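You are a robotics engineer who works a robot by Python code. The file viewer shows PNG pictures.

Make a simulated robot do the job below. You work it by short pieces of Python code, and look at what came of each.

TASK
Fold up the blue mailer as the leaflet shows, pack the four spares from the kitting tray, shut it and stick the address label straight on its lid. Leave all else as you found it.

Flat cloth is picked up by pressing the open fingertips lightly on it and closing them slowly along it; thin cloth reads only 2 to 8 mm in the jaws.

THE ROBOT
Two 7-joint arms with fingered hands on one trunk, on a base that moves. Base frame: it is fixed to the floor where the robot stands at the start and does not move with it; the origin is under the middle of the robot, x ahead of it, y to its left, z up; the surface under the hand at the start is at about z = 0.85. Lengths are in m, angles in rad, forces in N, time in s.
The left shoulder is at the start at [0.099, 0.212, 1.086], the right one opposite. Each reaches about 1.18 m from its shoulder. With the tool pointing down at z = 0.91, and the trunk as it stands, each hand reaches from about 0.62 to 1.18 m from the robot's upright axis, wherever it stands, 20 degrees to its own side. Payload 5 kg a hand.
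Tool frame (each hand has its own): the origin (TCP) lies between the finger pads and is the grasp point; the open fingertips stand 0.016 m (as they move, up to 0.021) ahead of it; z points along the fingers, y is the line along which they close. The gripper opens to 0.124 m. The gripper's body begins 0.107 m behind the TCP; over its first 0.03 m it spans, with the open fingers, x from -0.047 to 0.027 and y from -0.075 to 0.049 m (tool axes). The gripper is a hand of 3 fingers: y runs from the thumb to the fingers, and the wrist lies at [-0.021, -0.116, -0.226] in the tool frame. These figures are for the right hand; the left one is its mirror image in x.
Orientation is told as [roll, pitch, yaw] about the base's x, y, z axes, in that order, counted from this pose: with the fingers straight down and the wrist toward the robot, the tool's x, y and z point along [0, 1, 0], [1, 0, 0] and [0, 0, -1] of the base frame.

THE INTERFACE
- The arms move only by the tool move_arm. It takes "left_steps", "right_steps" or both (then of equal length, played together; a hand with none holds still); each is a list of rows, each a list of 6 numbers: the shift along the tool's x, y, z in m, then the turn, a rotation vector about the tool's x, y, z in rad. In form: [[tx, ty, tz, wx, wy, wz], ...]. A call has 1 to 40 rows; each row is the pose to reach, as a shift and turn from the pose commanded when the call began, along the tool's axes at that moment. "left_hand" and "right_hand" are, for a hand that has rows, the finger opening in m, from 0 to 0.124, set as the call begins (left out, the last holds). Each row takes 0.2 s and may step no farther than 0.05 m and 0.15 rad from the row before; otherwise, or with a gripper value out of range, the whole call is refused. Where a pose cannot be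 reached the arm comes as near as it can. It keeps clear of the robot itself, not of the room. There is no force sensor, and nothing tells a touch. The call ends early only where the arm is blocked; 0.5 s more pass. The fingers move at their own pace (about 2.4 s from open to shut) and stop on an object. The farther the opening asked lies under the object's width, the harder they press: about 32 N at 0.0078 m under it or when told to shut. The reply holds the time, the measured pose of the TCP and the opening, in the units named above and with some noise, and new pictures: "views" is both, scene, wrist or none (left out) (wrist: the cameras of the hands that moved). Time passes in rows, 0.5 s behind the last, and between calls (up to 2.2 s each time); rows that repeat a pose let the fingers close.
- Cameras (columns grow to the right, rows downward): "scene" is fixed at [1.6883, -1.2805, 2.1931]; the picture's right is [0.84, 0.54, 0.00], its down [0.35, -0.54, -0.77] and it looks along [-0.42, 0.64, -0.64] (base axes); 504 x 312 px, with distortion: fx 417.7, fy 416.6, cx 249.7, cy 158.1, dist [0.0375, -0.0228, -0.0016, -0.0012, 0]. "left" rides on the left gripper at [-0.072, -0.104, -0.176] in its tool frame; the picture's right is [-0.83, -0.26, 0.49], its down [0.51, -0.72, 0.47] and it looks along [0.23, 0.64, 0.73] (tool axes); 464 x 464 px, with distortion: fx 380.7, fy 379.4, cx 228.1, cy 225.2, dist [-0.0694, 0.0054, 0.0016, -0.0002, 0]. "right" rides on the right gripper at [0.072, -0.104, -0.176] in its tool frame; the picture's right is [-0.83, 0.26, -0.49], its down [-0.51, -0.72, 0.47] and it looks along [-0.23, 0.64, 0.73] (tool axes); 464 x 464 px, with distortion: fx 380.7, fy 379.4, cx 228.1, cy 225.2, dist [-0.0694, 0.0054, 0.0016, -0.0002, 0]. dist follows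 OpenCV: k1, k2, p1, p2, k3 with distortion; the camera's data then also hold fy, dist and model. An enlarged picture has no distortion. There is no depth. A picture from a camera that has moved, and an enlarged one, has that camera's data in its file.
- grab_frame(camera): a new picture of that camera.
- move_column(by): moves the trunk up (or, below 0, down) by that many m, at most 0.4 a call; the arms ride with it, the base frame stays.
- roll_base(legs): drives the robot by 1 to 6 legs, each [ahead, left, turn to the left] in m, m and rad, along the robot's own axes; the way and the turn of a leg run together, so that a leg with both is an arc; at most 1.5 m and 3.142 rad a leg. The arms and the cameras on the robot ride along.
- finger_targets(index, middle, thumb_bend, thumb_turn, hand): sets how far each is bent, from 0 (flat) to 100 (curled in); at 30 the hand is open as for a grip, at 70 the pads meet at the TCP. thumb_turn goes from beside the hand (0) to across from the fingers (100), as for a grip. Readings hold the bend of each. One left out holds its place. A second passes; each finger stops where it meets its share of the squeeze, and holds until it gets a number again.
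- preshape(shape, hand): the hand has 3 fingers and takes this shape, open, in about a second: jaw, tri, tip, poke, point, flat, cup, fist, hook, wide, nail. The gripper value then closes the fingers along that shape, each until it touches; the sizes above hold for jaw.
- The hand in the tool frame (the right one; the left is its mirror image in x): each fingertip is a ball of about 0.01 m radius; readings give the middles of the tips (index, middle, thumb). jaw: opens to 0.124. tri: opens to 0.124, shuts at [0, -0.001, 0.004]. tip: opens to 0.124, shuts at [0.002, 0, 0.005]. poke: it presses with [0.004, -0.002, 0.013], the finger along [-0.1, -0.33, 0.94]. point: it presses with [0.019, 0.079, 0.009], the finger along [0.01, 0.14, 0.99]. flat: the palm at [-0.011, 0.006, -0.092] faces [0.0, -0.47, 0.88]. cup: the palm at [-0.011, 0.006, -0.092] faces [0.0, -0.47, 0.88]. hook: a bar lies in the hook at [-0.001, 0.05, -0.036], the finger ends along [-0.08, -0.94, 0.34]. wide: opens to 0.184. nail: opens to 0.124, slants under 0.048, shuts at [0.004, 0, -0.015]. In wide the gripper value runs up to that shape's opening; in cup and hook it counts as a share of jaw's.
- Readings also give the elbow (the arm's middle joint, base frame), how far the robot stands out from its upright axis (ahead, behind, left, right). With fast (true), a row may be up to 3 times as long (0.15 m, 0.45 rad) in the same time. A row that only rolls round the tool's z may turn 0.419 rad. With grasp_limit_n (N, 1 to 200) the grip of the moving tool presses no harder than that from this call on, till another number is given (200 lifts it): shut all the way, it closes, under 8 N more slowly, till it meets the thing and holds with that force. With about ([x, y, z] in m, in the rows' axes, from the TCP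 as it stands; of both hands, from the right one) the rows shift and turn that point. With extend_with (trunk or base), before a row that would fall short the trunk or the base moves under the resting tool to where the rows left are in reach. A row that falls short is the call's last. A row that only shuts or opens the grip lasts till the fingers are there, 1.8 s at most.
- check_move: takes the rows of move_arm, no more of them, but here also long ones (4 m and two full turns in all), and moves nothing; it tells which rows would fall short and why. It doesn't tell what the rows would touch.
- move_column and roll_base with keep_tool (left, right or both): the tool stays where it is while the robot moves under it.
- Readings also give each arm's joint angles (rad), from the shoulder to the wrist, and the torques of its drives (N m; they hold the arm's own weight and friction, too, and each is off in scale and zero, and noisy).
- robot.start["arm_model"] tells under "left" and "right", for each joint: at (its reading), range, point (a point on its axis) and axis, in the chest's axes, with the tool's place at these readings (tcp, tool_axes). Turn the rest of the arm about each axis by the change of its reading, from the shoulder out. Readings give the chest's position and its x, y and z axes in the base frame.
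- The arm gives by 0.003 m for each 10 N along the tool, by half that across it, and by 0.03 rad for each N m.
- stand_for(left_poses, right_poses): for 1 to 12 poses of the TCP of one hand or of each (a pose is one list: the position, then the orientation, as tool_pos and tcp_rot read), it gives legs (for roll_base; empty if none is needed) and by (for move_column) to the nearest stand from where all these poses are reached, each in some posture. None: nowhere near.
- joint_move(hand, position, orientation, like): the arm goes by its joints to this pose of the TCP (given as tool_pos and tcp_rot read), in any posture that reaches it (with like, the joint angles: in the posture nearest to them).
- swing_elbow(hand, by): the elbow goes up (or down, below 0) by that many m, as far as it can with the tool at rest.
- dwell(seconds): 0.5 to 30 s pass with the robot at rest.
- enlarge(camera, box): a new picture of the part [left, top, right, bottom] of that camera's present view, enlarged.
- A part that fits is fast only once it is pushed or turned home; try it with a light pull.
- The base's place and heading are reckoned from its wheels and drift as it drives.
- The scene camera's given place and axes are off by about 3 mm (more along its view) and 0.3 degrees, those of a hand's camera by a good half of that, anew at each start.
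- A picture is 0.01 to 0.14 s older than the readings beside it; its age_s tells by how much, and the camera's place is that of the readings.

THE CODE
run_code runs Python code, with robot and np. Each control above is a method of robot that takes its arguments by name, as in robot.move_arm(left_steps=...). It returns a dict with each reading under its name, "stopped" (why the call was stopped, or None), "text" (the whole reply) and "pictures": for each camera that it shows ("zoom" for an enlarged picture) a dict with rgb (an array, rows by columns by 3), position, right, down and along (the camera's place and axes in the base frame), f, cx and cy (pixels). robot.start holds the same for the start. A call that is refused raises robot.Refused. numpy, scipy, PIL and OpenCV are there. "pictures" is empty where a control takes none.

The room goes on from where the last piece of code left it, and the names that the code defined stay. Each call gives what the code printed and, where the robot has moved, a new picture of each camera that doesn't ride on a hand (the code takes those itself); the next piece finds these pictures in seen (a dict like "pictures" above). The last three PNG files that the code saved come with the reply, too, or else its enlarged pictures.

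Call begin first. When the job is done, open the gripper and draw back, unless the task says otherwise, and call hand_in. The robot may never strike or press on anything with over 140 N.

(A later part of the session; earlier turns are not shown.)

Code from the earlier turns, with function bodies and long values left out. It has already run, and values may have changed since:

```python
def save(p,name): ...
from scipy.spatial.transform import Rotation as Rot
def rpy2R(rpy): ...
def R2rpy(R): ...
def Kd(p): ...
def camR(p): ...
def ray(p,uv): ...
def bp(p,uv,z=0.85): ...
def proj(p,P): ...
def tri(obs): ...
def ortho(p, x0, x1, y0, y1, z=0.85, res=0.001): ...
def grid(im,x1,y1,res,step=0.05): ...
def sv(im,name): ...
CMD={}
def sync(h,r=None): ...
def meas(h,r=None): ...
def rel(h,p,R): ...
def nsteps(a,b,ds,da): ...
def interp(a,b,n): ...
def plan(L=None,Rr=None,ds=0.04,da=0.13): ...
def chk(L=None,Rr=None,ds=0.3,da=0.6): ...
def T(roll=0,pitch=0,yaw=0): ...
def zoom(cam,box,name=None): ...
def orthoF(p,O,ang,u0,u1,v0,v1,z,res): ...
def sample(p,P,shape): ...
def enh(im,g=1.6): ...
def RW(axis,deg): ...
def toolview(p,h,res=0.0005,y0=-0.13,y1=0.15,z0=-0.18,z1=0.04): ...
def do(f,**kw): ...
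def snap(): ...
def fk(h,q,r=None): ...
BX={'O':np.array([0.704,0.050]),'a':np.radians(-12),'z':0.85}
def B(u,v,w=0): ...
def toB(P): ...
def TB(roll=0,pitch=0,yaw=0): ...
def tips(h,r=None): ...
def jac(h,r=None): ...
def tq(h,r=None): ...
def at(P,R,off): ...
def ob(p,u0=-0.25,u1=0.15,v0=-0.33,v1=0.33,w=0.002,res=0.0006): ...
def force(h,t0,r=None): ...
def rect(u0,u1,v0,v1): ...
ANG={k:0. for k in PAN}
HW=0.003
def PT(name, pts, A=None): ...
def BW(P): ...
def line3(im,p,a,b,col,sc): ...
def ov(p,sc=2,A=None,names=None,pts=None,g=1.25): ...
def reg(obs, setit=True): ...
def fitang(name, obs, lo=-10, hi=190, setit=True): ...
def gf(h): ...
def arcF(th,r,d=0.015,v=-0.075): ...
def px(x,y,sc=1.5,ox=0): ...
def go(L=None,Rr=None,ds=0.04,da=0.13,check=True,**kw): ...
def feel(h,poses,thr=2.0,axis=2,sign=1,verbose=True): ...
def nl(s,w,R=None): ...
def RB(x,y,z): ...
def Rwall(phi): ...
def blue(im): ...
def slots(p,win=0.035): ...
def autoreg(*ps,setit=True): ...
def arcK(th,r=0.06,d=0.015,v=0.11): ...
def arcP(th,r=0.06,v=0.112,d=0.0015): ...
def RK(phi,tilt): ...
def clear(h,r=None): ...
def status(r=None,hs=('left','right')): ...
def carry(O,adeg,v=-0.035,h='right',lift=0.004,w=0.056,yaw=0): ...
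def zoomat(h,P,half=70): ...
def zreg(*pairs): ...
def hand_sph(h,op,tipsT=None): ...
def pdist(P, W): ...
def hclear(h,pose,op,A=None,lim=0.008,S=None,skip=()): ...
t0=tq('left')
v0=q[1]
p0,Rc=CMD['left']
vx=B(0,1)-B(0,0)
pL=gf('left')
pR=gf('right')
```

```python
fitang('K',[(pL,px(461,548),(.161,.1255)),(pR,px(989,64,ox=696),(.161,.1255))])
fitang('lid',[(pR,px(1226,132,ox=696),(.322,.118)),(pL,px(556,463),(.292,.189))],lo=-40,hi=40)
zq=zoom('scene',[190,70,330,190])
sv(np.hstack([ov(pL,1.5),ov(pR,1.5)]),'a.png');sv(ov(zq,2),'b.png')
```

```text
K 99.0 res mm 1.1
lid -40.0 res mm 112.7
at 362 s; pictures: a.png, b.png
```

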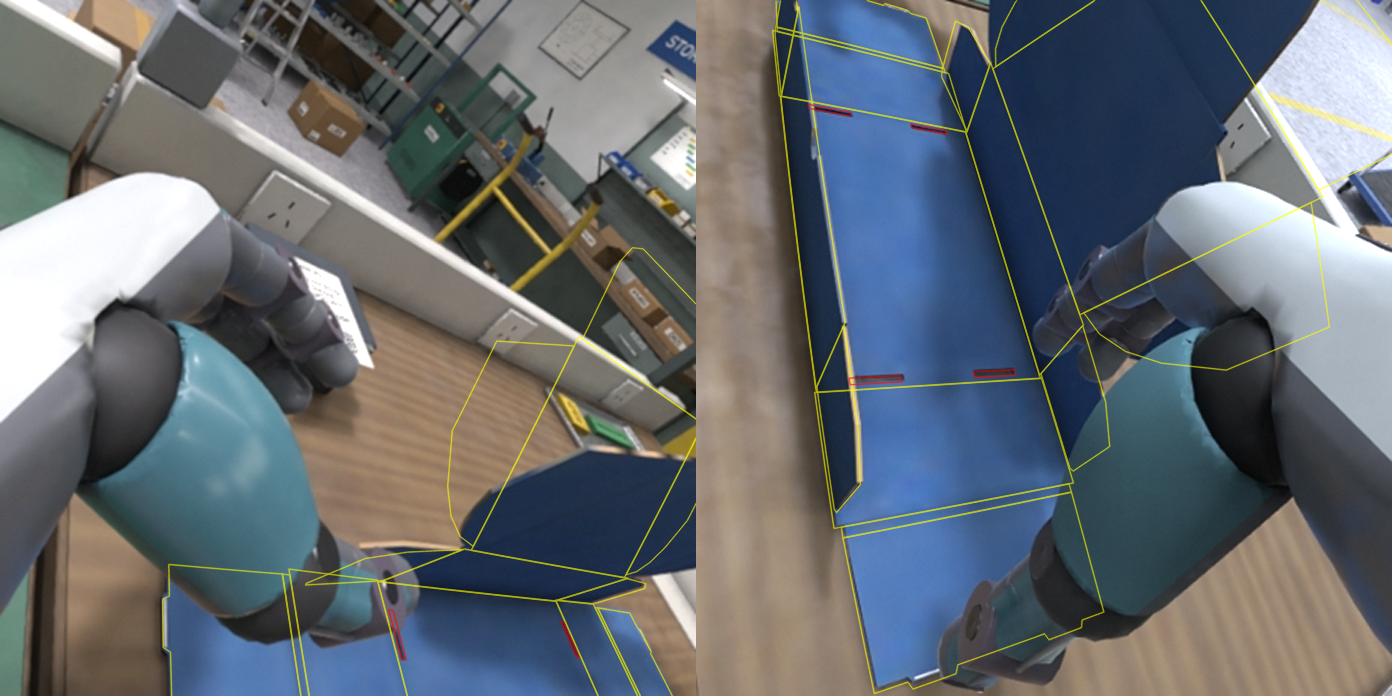

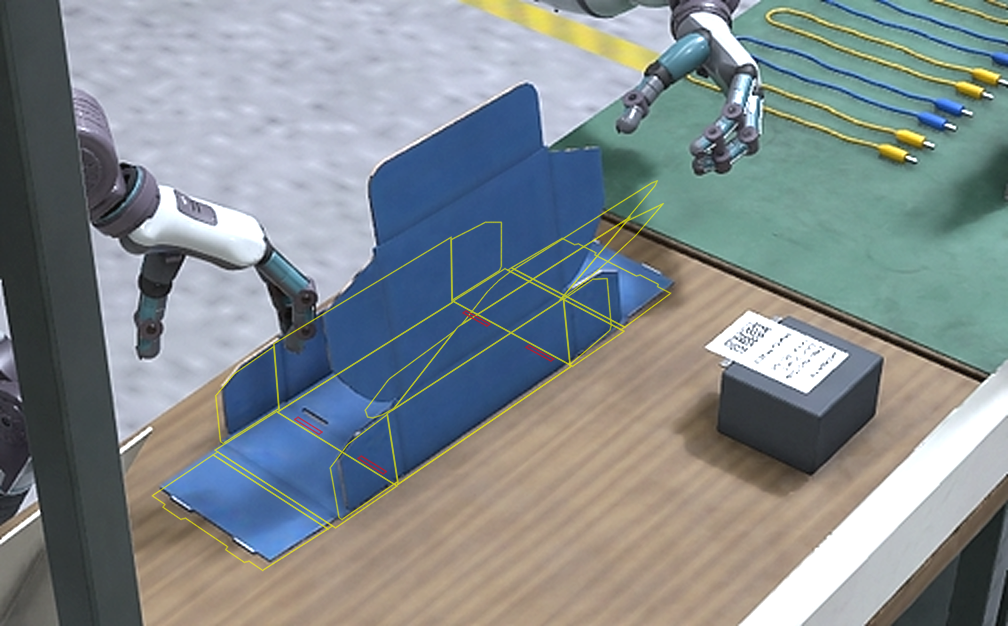

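```python
ANG['lid']=1;ANG['eKL']=0
from scipy.optimize import least_squares
def s2(x,y): return px(x,y,2)
cal=[(zq,s2(315,415),B(-.044,-.122,0.002)),(zq,s2(162,487),B(-.076,-.296,0.002)),(zq,s2(270,559),B(.076,-.296,0.002)),(zq,s2(675,286),B(.076,.296,0.002)),
 (zq,s2(706,347),np.array([0.9807,0.2557,0.926])),(zq,s2(750,311),np.array([0.989,0.3313,0.926])),(zq,s2(343,455),BW(PT('eKR',[(.145,-.203)]))[0])]
def corr(p,x=None):
    x=SC if x is None else x;q=dict(p);Rm=Rot.from_rotvec(x[:3]).as_matrix()
    for k in('right','down','along'):q[k]=Rm@np.array(p[k])
    q['position']=np.array(p['position'])+x[3:];return q
def f(x):
    e=[]
    for p,uv,P in cal:
        o,v=ray(corr(p,x),uv);d=P-o;e+=list((d-v*(d@v))/0.002)
    return e+list(x[:3]/0.007)+list(x[3:]/0.005)
s=least_squares(f,np.zeros(6));SC=s.x;print(SC,np.linalg.norm(np.reshape(s.fun[:-6],(-1,3)),axis=1)*2)
def zsc(box): return corr(zoom('scene',box))
sv(ov(corr(zq),2),'b.png')
def lidpt(a,r=0.11,d=0.0105,v=0.03,K=90):
    return BW(PT('lid',[(0.162+r,v,d)],{'lid':a,'K':K}))[0]
Rp=TB(0,-65,20);CT=np.array([0,0.004,0.005])
for a in(9,0,-20,-48): print(a,hclear('right',at(lidpt(a),Rp,CT),0,{'lid':a,'K':90},lim=0.015))
chk(Rr=[at(lidpt(40),Rp,CT),at(lidpt(9),Rp,CT),at(lidpt(-48),Rp,CT)])
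```

```text
[-0.004   0.0001  0.0005  0.0009 -0.0076  0.0014] [1.1425 1.8228 1.0066 3.1197 1.7344 1.108  4.9851]
9 midT/lid:-8 mid2/lid:-8 idxT/lid:0 idx2/lid:1 mid2/tuck:2 mid1/tuck:7 mid1/lid:8 thT/lid:8 idx2/tuck:9
0 midT/lid:-7 mid2/lid:-4 idxT/lid:1 idx2/lid:5 thT/lid:7 mid2/tuck:8
-20 midT/lid:-5 idxT/lid:3 thT/lid:3 mid2/lid:6 idx2/lid:14
-48 thT/lid:-4 midT/lid:-2 idxT/lid:4 th2/lid:8 wrist/F:14
every row is in reach
right fingertips at the last pose, as now bent (base frame): [[0.916, 0.164, 1.069], [0.921, 0.14, 1.069], [0.862, 0.146, 0.951]]
at 362 s; pictures: scene, b.png
```

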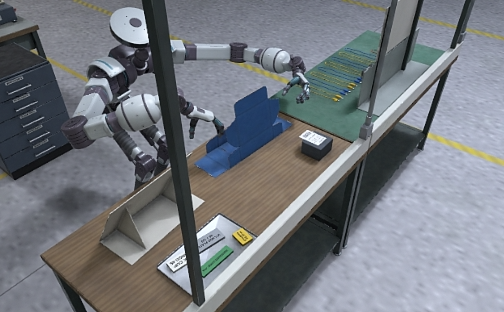

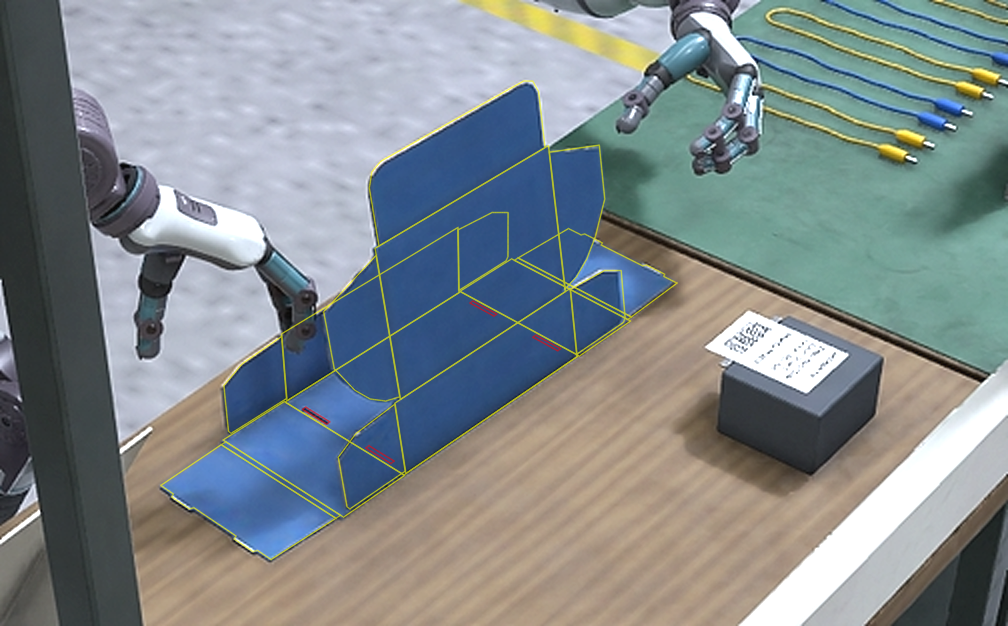

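```python
vx=B(0,1)-B(0,0);ux=B(1,0)-B(0,0)
R_=RK(94,20);P=arcP(99,0.058,0.114)
print(hclear('left',(P,R_),0.055,lim=0.012));print(hclear('left',(arcP(90,0.055,0.114),RK(90,20)),0,{'K':90,'lid':-50},lim=0.012))
go(L=[(P+vx*0.16+[0,0,0.03],R_),(P+vx*0.125+[0,0,0.002],R_)],Rr=[(B(-0.08,-0.12,0.22),TB(0,-30,30)),at(lidpt(40,v=0.02),TB(0,-62,12),CT)],lh=0.055,rh=0.0)
go(L=[(P,R_)],ds=0.012)
p1=gf('left')
r=go(L=[(None,None)],lh=0.0);t0=tq('left')
go(L=[(arcP(99,0.05,0.114),R_),(arcP(92,0.05,0.114),RK(91,20))],ds=0.003);print(-force('left',t0))
ANG['K']=92
sv(np.hstack([ov(gf('left'),1.5),ov(gf('right'),1.5)]),'a.png')
```

```text
palm/eKL:11
idxT/K:-3 thT/K:-3 midT/K:-3 midT/eKL:2 th2/eKL:4 th2/K:4 thT/eKL:5 idxT/lid:8 palm/eKL:9 idxT/eKL:9 palm/wL:9 idx1/wL:10 idxT/wL:12
left pos [0.8483 0.3722 0.9118] rpy [-1.222 -0.065 -0.199] open 0.0546 err [ 1.1925  0.0207 -0.7206] ang 0.001 q [1.775, 0.768, -1.033, 1.072, 2.424, -0.909, -0.012] elb [0.3341, 0.6719, 0.9557]
right pos [0.7339 0.1683 1.0076] rpy [ 0.003 -1.081  0.033] open 0.0205 err [ 1.4888 -0.5128 -1.7312] ang 0.003 q [1.948, 0.585, -1.457, 2.075, -0.346, -1.429, 1.517] elb [0.4018, -0.2988, 0.987]
  clearance (table,stand) [('left', 0.033, 0.806), ('right', 0.107, 0.19)]
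left pos [0.826  0.2495 0.9098] rpy [-1.222 -0.065 -0.199] open 0.0546 err [ 0.7808  0.3895 -0.7206] ang 0.001 q [1.778, 0.737, -1.122, 1.292, 2.335, -0.67, 0.143] elb [0.3414, 0.6591, 0.9435]
  clearance (table,stand) [('left', 0.03, 0.68)]
left pos [0.8261 0.2494 0.9102] rpy [-1.224 -0.065 -0.199] open 0.0003 err [ 0.8808  0.2895 -0.3206] ang 0.003 q [1.778, 0.737, -1.121, 1.293, 2.335, -0.668, 0.143] elb [0.3414, 0.6591, 0.9435]
  clearance (table,stand) [('left', 0.03, 0.68)]
left pos [0.8335 0.2467 0.9092] rpy [-1.226 -0.025 -0.177] open 0.0003 err [ 1.0485 -1.1243  6.1781] ang 0.011 q [1.799, 0.728, -1.145, 1.276, 2.314, -0.667, 0.202] elb [0.3527, 0.6549, 0.9511]
  clearance (table,stand) [('left', 0.034, 0.676)]
[-5.1553  0.0233 10.4708]
at 374 s; pictures: scene, a.png
```

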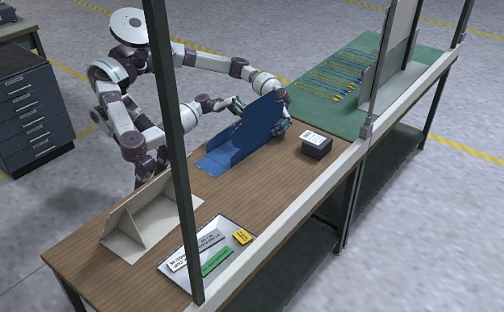

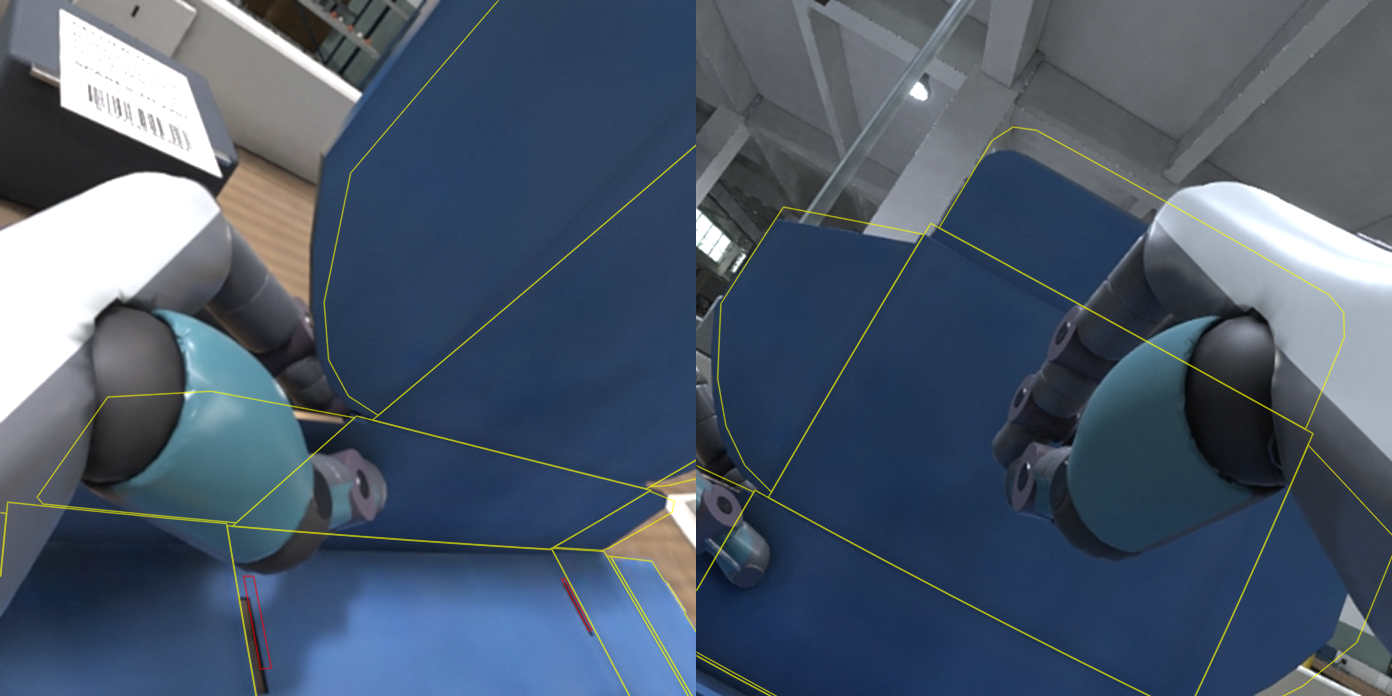

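```python
go(Rr=[at(lidpt(15,v=0.075),TB(0,-62,12),CT)]+[at(lidpt(a,v=0.075),TB(0,p_,12),CT) for a,p_ in[(0,-62),(-15,-60),(-30,-55)]],ds=0.01)
z1=zsc([190,70,330,190]);p1=gf('left')
sv(ov(z1,2,{'lid':-30}),'b.png');sv(ov(p1,1.5,{'lid':-30}),'a.png')
```

```text
right pos [0.8667 0.2008 1.0328] rpy [ 0.008 -0.964  0.025] open 0.0001 err [ 2.0245 -0.3317 -0.3041] ang 0.006 q [2.051, 0.438, -1.414, 1.698, -0.126, -1.211, 1.473] elb [0.4425, -0.2339, 1.0217]
  clearance (table,stand) [('right', 0.123, 0.186)]
at 378 s; pictures: scene, b.png, a.png
```

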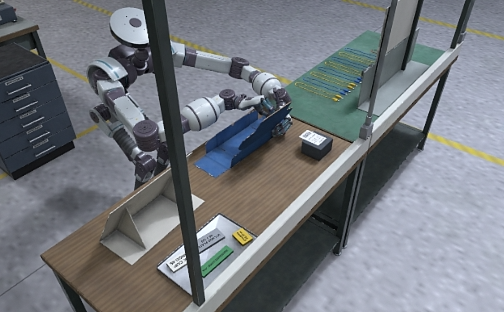

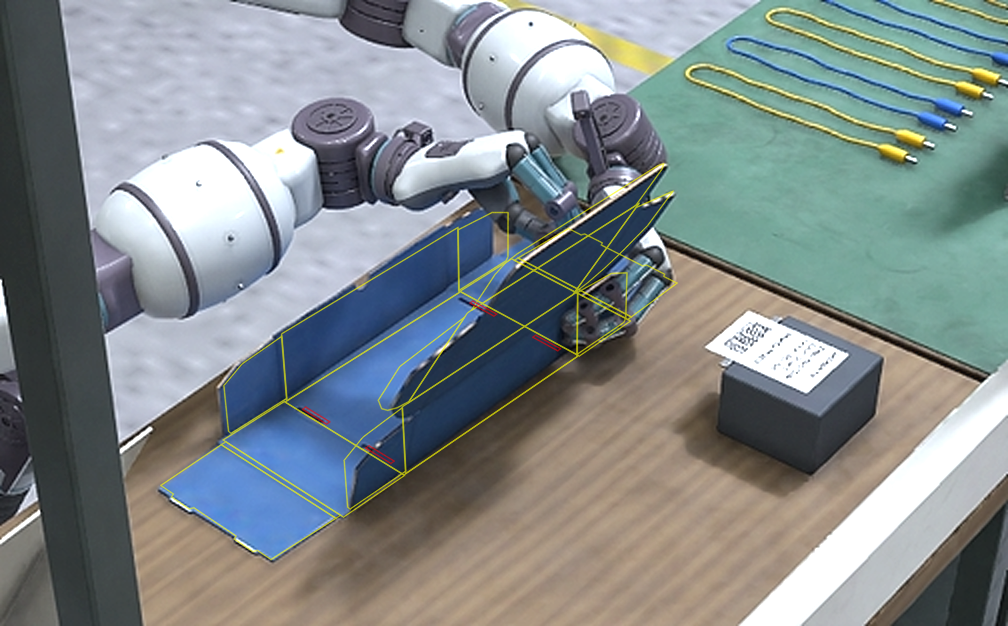

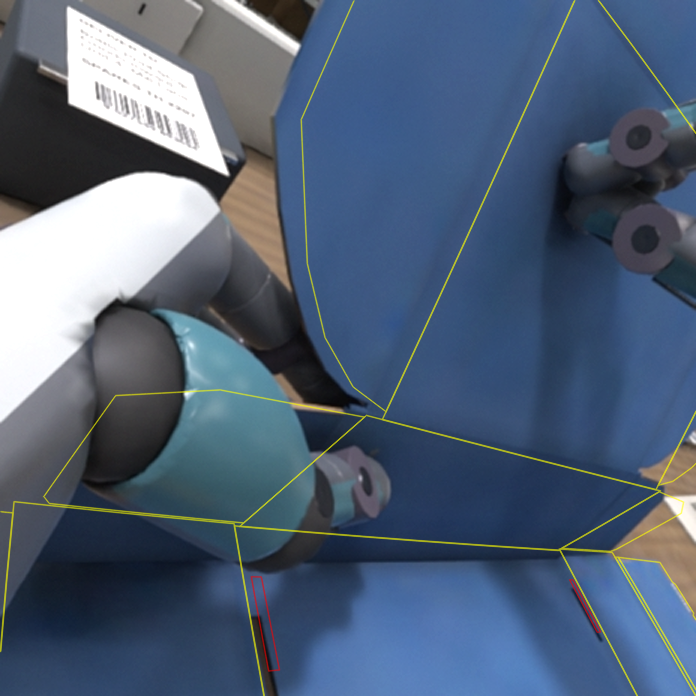

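```python
reg([(p1,px(257,617),(.061,.122,HW)),(p1,px(574,588),(.061,-.122,HW)),(p1,px(600,640),(.027,-.122,HW))],setit=False)
sv_=dict(BX)
go(Rr=[at(lidpt(a,v=0.075),TB(0,p_,12),CT) for a,p_ in[(-15,-60),(0,-62),(25,-62)]],ds=0.015)
go(L=[(arcP(92,0.058,0.114),RK(91,20))],ds=0.004,quiet=True)
go(L=[(None,None)],lh=0.06,quiet=True)
z1=zsc([190,70,330,190]);p1=gf('left')
sv(ov(z1,2,{'lid':0}),'b.png');sv(ov(p1,1.5,{'lid':0}),'a.png')
```

```text
O [0.7219 0.1523] a -7.730675431504965 shift [-0.0104  0.0006] res mm [0.0982 0.8005 1.0188]
right pos [0.7661 0.2182 1.0274] rpy [ 0.005 -1.082  0.028] open 0.0001 err [ 1.6636 -0.7801  0.3281] ang 0.003 q [1.988, 0.468, -1.449, 1.95, -0.316, -1.419, 1.503] elb [0.4305, -0.2492, 0.9941]
  clearance (table,stand) [('right', 0.104, 0.178)]
at 383 s; pictures: scene, b.png, a.png
```

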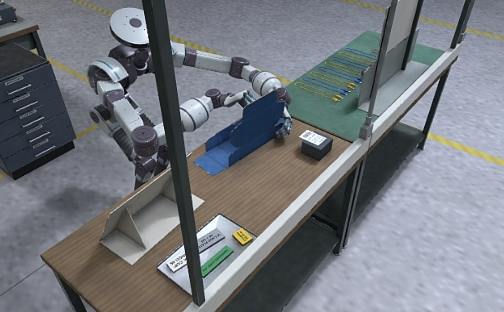

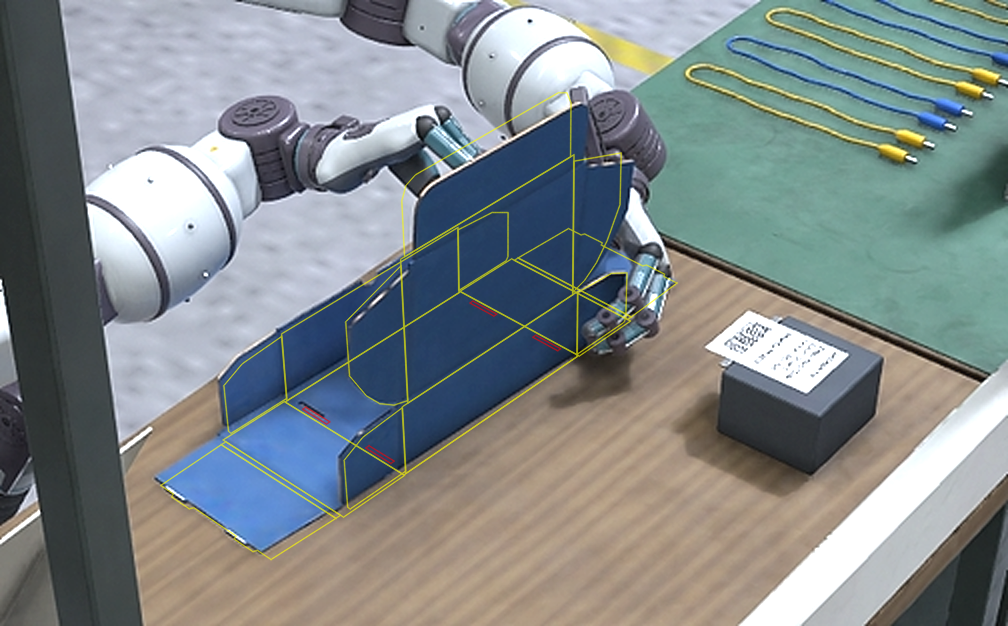

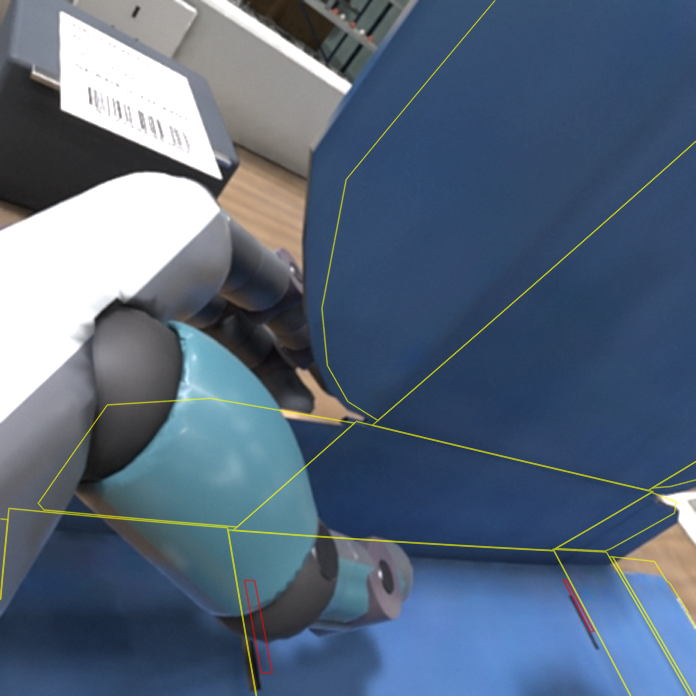

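```python
def fit(obs,angs=(),pose=True,setit=True):
    old=dict(BX)
    def f(x):
        A={n:x[3+i] for i,n in enumerate(angs)}
        if pose: BX['O']=x[:2];BX['a']=x[2]
        e=[]
        for p,uv,n,q in obs:
            P=BW(PT(n,[q],A))[0];o,v=ray(p,uv);d=P-o;e+=list(d-v*(d@v))
        return e
    s=least_squares(f,[*old['O'],old['a']]+[ANG[n] for n in angs],x_scale=[.01,.01,.02]+[5]*len(angs))
    BX.update(old)
    print('O',s.x[:2],'a %.2f'%np.degrees(s.x[2]),{n:round(float(s.x[3+i]),1) for i,n in enumerate(angs)},'res',(np.linalg.norm(np.reshape(s.fun,(-1,3)),axis=1)*1000).round(1))
    if setit:
        if pose: BX['O']=s.x[:2].copy();BX['a']=s.x[2]
        for i,n in enumerate(angs):ANG[n]=s.x[3+i]
fit([(z1,s2(155,480),'IR',(-.076,-.296)),(z1,s2(261,550),'IR',(.076,-.296)),(z1,s2(311,409),'base',(-.044,-.122)),(p1,px(257,690),'base',(.027,.122)),(p1,px(597,647),'base',(.027,-.122)),
 (p1,px(343,421),'K',(.162,.1255)),(z1,s2(340,449),'eKR',(.145,-.203)),(z1,s2(634,161),'wL',(.292,.189)),(z1,s2(352,327),'wR',(.292,-.189)),(z1,s2(413,262),'lid',(.322,-.118))],['K','lid'])
sv(ov(z1,2),'b.png')
```

```text
O [0.7253 0.1552] a -11.29 {'K': 89.4, 'lid': -4.4} res [4.1 1.4 1.4 1.4 0.7 3.  5.1 3.  2.6 1.8]
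at 383 s; pictures: b.png
```

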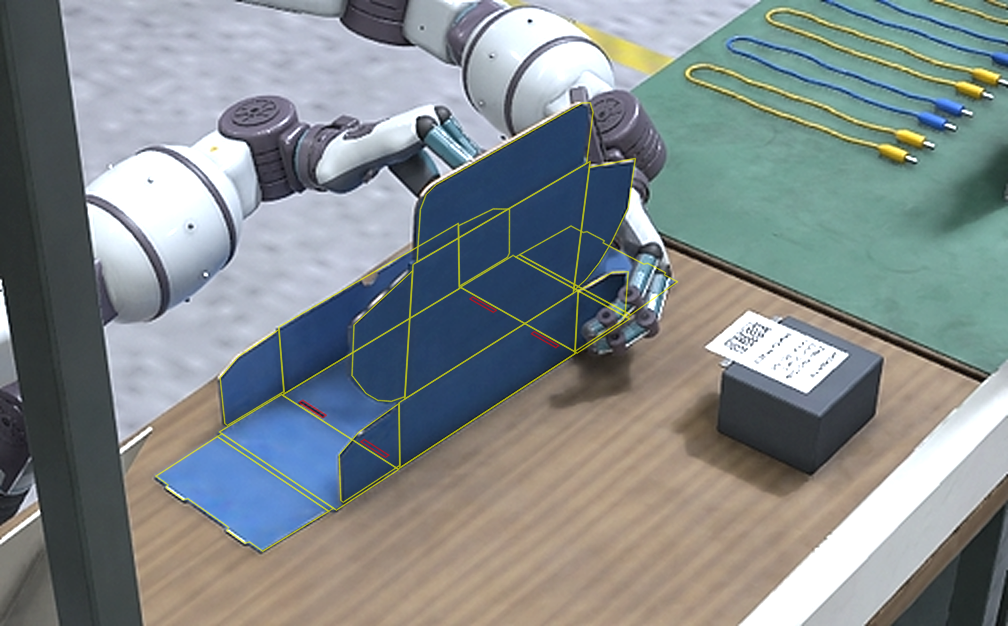

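```python
vx=B(0,1)-B(0,0);ux=B(1,0)-B(0,0)
p0,Rc=CMD['left']
go(L=[(p0+vx*0.12+[0,0,0.01],None),(p0+vx*0.16+[0,0,0.1],None),(B(0.05,0.28,0.16),TB(0,-25,-80))],Rr=[(B(-0.03,-0.0,0.2),TB(0,-40,30)),(B(-0.01,-0.04,0.16),TB(0,0,75))],ds=0.03)
r=do('preshape',shape='point',hand='left');r=go(Rr=[(None,None)],rh=0.105);r=do('dwell',seconds=1)
print(r['left_fingertips'],r['left_bend'])
PTIP={'left':np.array(r['left_fingertips'][0])};PTIP['right']=PTIP['left']*[-1,1,1]
def point_sph(h):
    S=[s for s in hand_sph('right',0) if s[0] in('palm','wrist','cam')]
    def cap(n,a,b,ra,rb,k=4):
        for t in np.linspace(0,1,k):S.append((n,np.array(a)*(1-t)+np.array(b)*t,ra*(1-t)+rb*t))
    tp=PTIP['right']
    cap('idx1',(0.012,0.047,-0.092),(0.016,0.07,-0.047),0.012,0.0125,5);cap('idx2',(0.016,0.07,-0.047),(0.018,0.078,-0.017),0.012,0.0115,3);S.append(('idxT',tp,0.0105))
    cap('mid',(-0.016,0.047,-0.092),(-0.016,0.035,-0.04),0.012,0.013,4);cap('mid',(-0.016,0.035,-0.04),(-0.015,0.0,-0.04),0.012,0.012,3)
    cap('th1',(0.003,-0.032,-0.108),(0.012,-0.022,-0.07),0.021,0.019,3);cap('th2',(0.014,-0.018,-0.058),(0.022,0.02,-0.033),0.015,0.013,4);S.append(('thT',np.array([0.0235,0.041,-0.033]),0.0105))
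    if h=='left': S=[(n,p*[-1,1,1],r) for n,p,r in S]
    return S
def earpt(n,a,r=0.06,w=0.05,d=0.0135):
    s=1 if n[-1]=='L' else -1;f=1 if n[1]=='K' else -1
    return BW(PT(n,[(f*(0.082+w),s*(0.1255+r),-d)],{n:a}))[0]
for n in('eKL','eFL'):
    for a,yw in[(-10,-85),(20,-85),(50,-80),(90,-75),(120,-75),(140,-75)]:
        A={n:max(a,0)}
        if n=='eFL':A['eKL']=93
        print(n,a,hclear('left',at(earpt(n,a),TB(0,-25,yw),PTIP['left']),0,A,S=point_sph('left'),lim=0.012))
print(hclear('right',(B(-0.005,-0.04,0.012),TB(0,0,75)),0.105,{'eKL':140,'eFL':140},lim=0.02))
```

```text
left pos [0.8311 0.42   1.0106] rpy [ 0.002 -0.439 -1.591] open 0.0592 err [ 1.8861 -0.029   0.6   ] ang 0.005 q [2.152, 0.539, -1.047, 0.59, 2.224, -1.707, -1.384] elb [0.4224, 0.5808, 1.0759]
right pos [0.7083 0.1173 1.0106] rpy [ 0.001 -0.004  1.109] open 0.0001 err [ 0.5958 -0.6771  0.6   ] ang 0.005 q [2.349, 0.658, -1.463, 1.58, 1.805, -1.126, -0.182] elb [0.3918, -0.3275, 1.1444]
  clearance (table,stand) [('left', 0.194, 0.808), ('right', 0.252, 0.212)]
right pos [0.7084 0.1172 1.0105] rpy [ 0.003 -0.004  1.109] open 0.1026 err [ 0.6958 -0.7771  0.5   ] ang 0.006 q [2.349, 0.658, -1.463, 1.58, 1.805, -1.126, -0.182] elb [0.3918, -0.3275, 1.1444]
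  clearance (table,stand) [('right', 0.252, 0.211)]
[[-0.0186, 0.0772, -0.0003], [0.0139, -0.0088, -0.0687], [-0.023, 0.0382, -0.032]] [28.0, 100.0, 99.0, 86.0]
eKL -10 idx2/eKL:9 idxT/eKL:10
eKL 20 idxT/eKL:-0 idx2/eKL:1
eKL 50 idxT/eKL:-0 idx2/eKL:3
eKL 90 idxT/eKL:0 idx2/eKL:5
eKL 120 idxT/eKL:-0 idx2/eKL:5
eKL 140 idxT/eKL:0 idx2/eKL:4
eFL -10 idx2/eFL:9 idxT/eFL:10
eFL 20 idxT/eFL:0 idx2/eFL:1
eFL 50 idxT/eFL:-0 idx2/eFL:4
eFL 90 idxT/eFL:-0 idx2/eFL:5
eFL 120 idxT/eFL:-0 idx2/eFL:4
eFL 140 idxT/eFL:-0 idx2/eFL:2
idxT/base:-6 midT/base:-6 thT/base:-4 idxT/table:-3 midT/table:-3 thT/table:-1 idx2/base:10 mid2/base:10 idx2/table:13 mid2/table:13 th2/base:14 thT/SR:17 th2/table:17
at 394 s; pictures: scene
```

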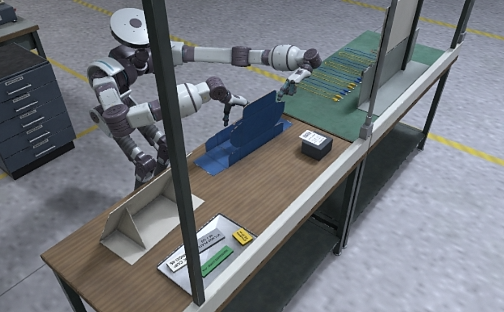

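```python
def hold(h,u,v,yaw,op=0.11,w=0.010,pre=True):
    k='Rr' if h=='right' else 'L';hk='rh' if h=='right' else 'lh'
    go(**{k:[(B(u,v,0.12),TB(0,0,yaw)),(B(u,v,0.03),None)] if pre else [(B(u,v,0.03),TB(0,0,yaw))],hk:op},ds=0.03,quiet=True)
    go(**{k:[(B(u,v,w),None)]},ds=0.005)
hold('right',-0.005,-0.035,75)
ps=zreg(('right',1),('left',1),('left',-1))
Re=TB(0,-25,-75);PL=PTIP['left']
go(L=[at(B(0.11,0.24,0.1),Re,PL),at(B(0.11,0.23,0.053),Re,PL),at(earpt('eKL',-12),Re,PL)],ds=0.025)
sv(np.hstack([ov(gf('left'),1.5),ov(gf('right'),1.5)]),'a.png')
```

```text
right pos [0.7126 0.1214 0.8684] rpy [-0.002 -0.019  1.108] open 0.107 err [-0.9866 -0.501   8.4   ] ang 0.019 q [2.182, 0.675, -1.522, 1.625, 1.67, -0.951, -0.194] elb [0.3951, -0.3309, 1.0757]
  clearance (table,stand) [('right', 0.134, 0.166)]
slots [(-0.044, 0.122)]
left hand would fall short: row 3, 4, 5, 6, 7, 8 (row 3: the arm is stretched; short by 0.014 m and 0.0 rad; the last pose is in reach with the trunk moved by -0.05 m; with extend_with the robot looks for a place from which the rows are in reach)
left fingertips at the last pose, as now bent (base frame): [[0.868, 0.312, 0.901], [0.894, 0.421, 0.927], [0.861, 0.361, 0.913]]
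Traceback (most recent call last):
  File "code80", line 9, in <module>
    go(L=[at(B(0.11,0.24,0.1),Re,PL),at(B(0.11,0.23,0.053),Re,PL),at(earpt('eKL',-12),Re,PL)],ds=0.025)
    ~~^^^^^^^^^^^^^^^^^^^^^^^^^^^^^^^^^^^^^^^^^^^^^^^^^^^^^^^^^^^^^^^^^^^^^^^^^^^^^^^^^^^^^^^^^^^^^^^^^
  File "code36", line 10, in go
    print(t);raise RuntimeError('out of reach (%d rows)'%n)
             ^^^^^^^^^^^^^^^^^^^^^^^^^^^^^^^^^^^^^^^^^^^^^^
RuntimeError: out of reach (9 rows)
at 396 s; pictures: scene, 484_zoom.png, 486_zoom.png, 488_zoom.png
```

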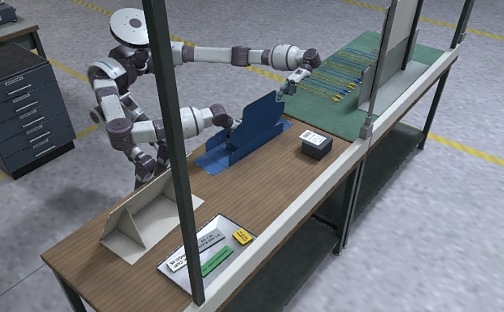

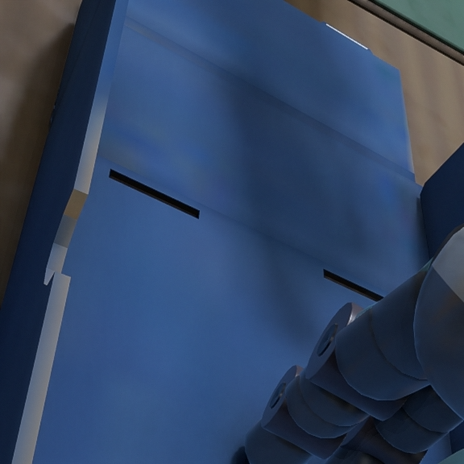

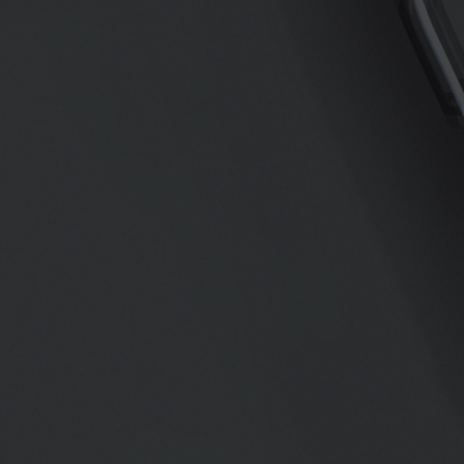

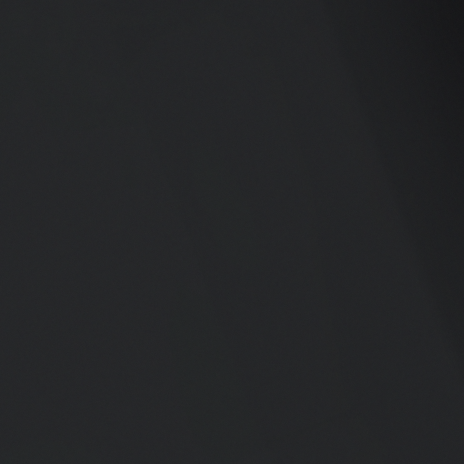

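```python
Re=TB(0,-25,-60)
for n in('eKL','eFL'):
    for a in(-12,20,50,90,120,140):
        A={n:max(a,0)}
        if n=='eFL':A['eKL']=93
        print(n,a,hclear('left',at(earpt(n,a),Re,PL),0,A,S=point_sph('left'),lim=0.012))
go(L=[at(B(0.11,0.25,0.11),Re,PL),at(B(0.112,0.235,0.053),Re,PL),at(earpt('eKL',-14,r=0.063),Re,PL)],ds=0.025)
sv(np.hstack([ov(gf('left'),1.5),ov(gf('right'),1.5)]),'a.png');sv(ov(zsc([230,90,330,160]),2),'b.png')
```

```text
eKL -12 thT/eKL:5 idx2/eKL:7
eKL 20 idx2/eKL:-2 idxT/eKL:-0
eKL 50 idxT/eKL:-0 idx2/eKL:2
eKL 90 idxT/eKL:0 idx2/eKL:5
eKL 120 idxT/eKL:-0 idx2/eKL:5
eKL 140 idxT/eKL:0 idx2/eKL:5
eFL -12 
eFL 20 idxT/eFL:0 idx2/eFL:3
eFL 50 idxT/eFL:-0 idx2/eFL:5
eFL 90 idxT/eFL:-0 idx2/eFL:5
eFL 120 idxT/eFL:-0 idx2/eFL:3
eFL 140 idxT/eFL:-0 idx2/eFL:1 thT/eFL:3 th2/eFL:6 th2/F:9 idx1/eFL:10 thT/F:11
left pos [0.8676 0.3849 0.8683] rpy [-0.003 -0.434 -1.246] open 0.0 err [ 2.3918 -0.5561 -1.4919] ang 0.005 q [1.906, 0.639, -1.03, 0.899, 2.143, -1.208, -1.211] elb [0.3858, 0.6231, 0.9826]
  clearance (table,stand) [('left', 0.084, 0.777)]
at 400 s; pictures: scene, a.png, b.png
```

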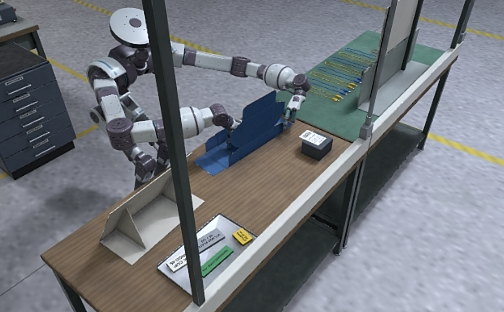

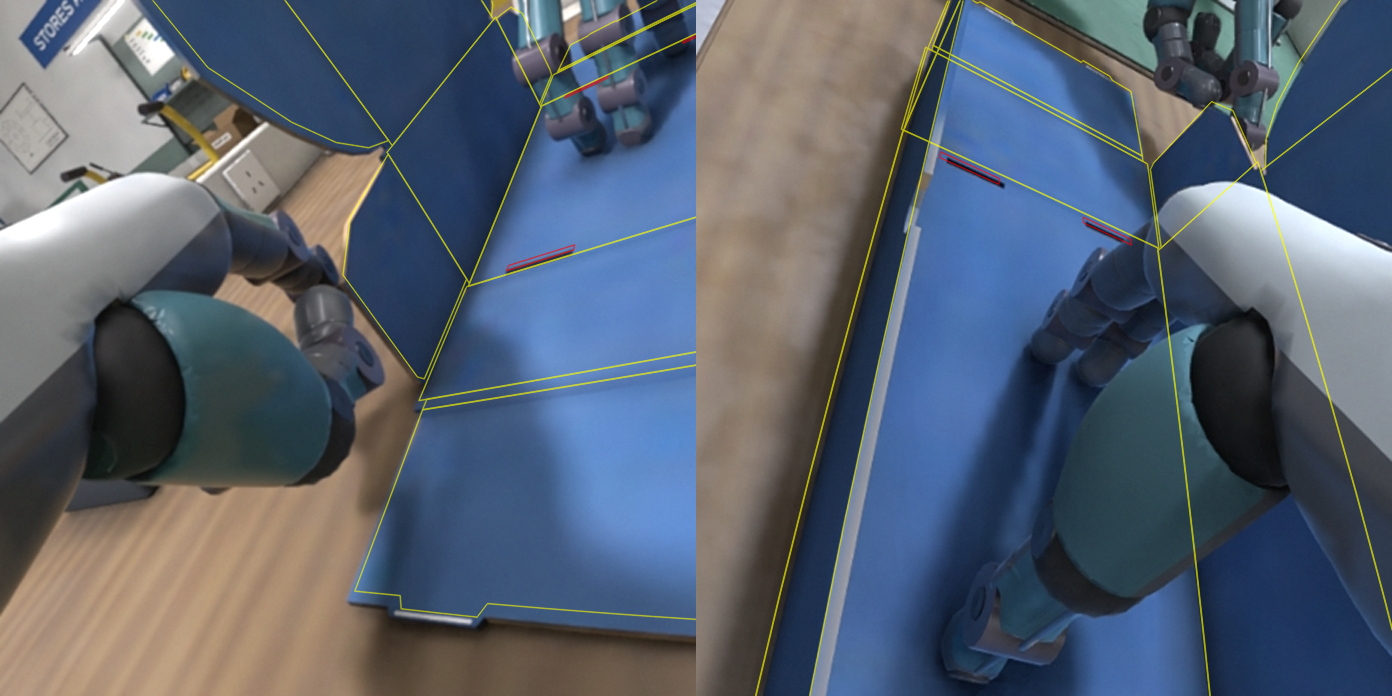

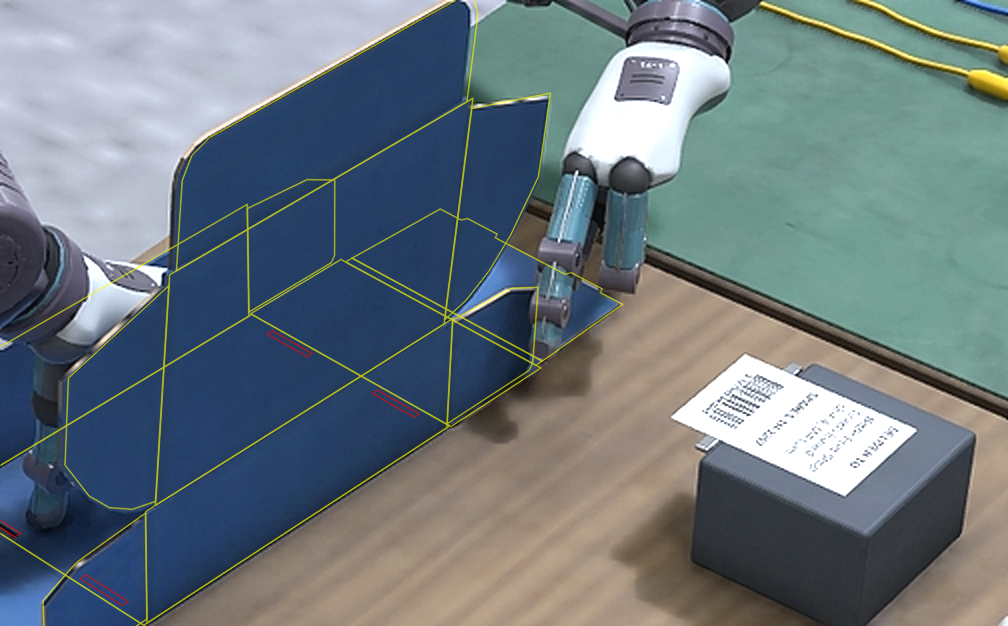

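```python
def earsweep(h,n,R,amax,a0=0,r=0.06,w=0.04,back=True):
    k='Rr' if h=='right' else 'L';off=PTIP[h]
    As=list(np.arange(a0,amax,12))+[amax]
    go(**{k:[at(earpt(n,a,r,w),R,off) for a in As]},ds=0.008)
    ps=[gf('left'),gf('right')]
    if back: go(**{k:[at(earpt(n,a,r,w),R,off) for a in np.arange(amax-12,74,-12)]},ds=0.012,quiet=True)
    return ps
ps=earsweep('left','eKL',Re,138)
pL=gf('left');pR=gf('right')
sv(np.hstack([ov(p,1.5,{'eKL':136}) for p in ps]),'a.png');sv(np.hstack([ov(p,1.5,{'eKL':90}) for p in(pL,pR)]),'b.png')
```

```text
left pos [0.7727 0.313  0.8593] rpy [-0.009 -0.442 -1.236] open 0.0 err [ 2.8891  3.7544 -1.3435] ang 0.011 q [1.784, 0.806, -1.054, 1.393, 2.087, -0.967, -0.967] elb [0.3283, 0.686, 0.9581]
  clearance (table,stand) [('left', 0.074, 0.698)]
at 408 s; pictures: scene, a.png, b.png
```

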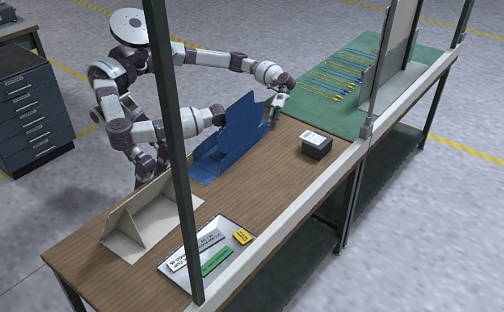

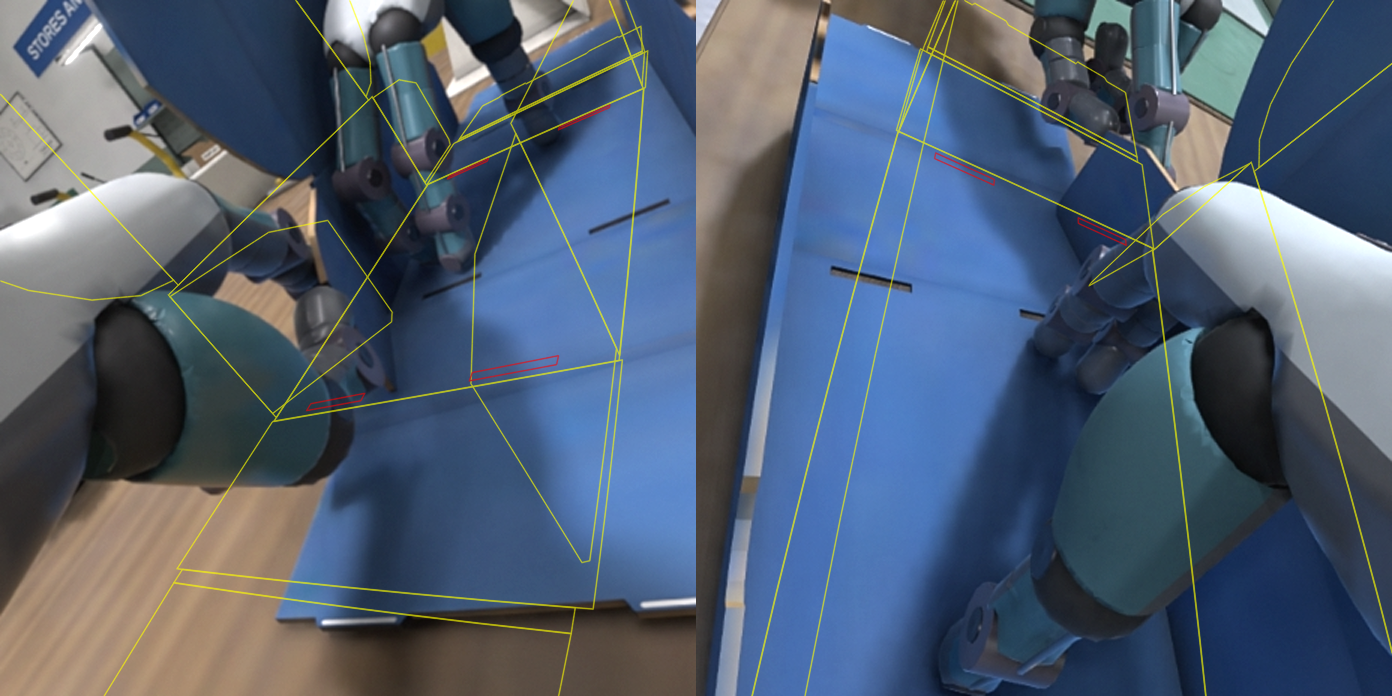

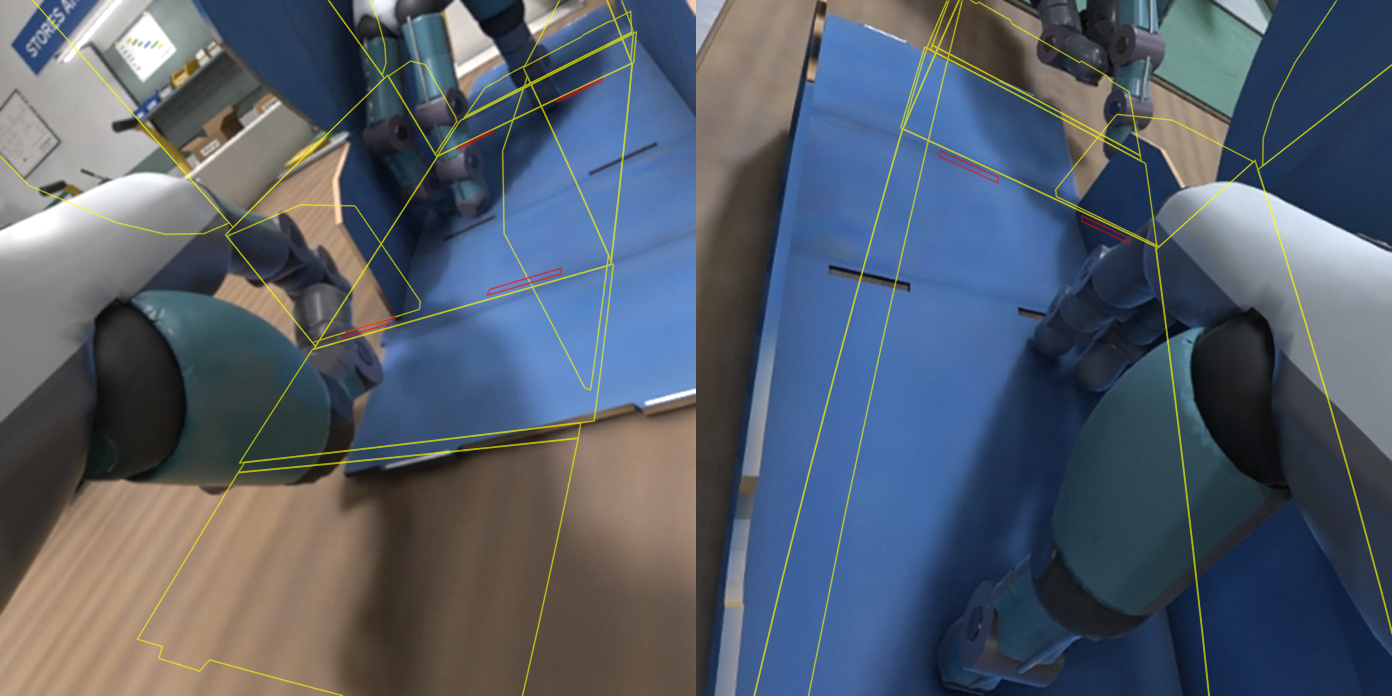

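```python
fit([(pR,px(830,271,ox=696),'base',(-.061,.122)),(pR,px(910,287,ox=696),'base',(-.027,.122)),(pR,px(1019,311,ox=696),'base',(.027,.122)),(pL,px(445,239),'base',(.061,.122)),(pL,px(656,144),'base',(-.061,.122)),(pL,px(347,470),'IL',(.076,.296))])
print(toB(tips('right')),toB(tips('left')))
p=zoom('left',[200,100,330,260]);z=zsc([215,115,295,170])
sv(np.hstack([ov(p,1.5,names=[]),ov(p,1.5)]),'a.png');sv(ov(z,2,names=[]),'b.png')
```

```text
O [0.6933 0.0749] a -1.55 {} res [2.6 1.5 0.4 3.2 2.3 0.6]
[[ 0.0383  0.11    0.0142]
 [ 0.0566  0.0957  0.0147]
 [-0.01   -0.0128  0.0127]] [[0.0812 0.2247 0.043 ]
 [0.0758 0.3363 0.0691]
 [0.0607 0.2701 0.0563]]
at 408 s; pictures: a.png, b.png
```

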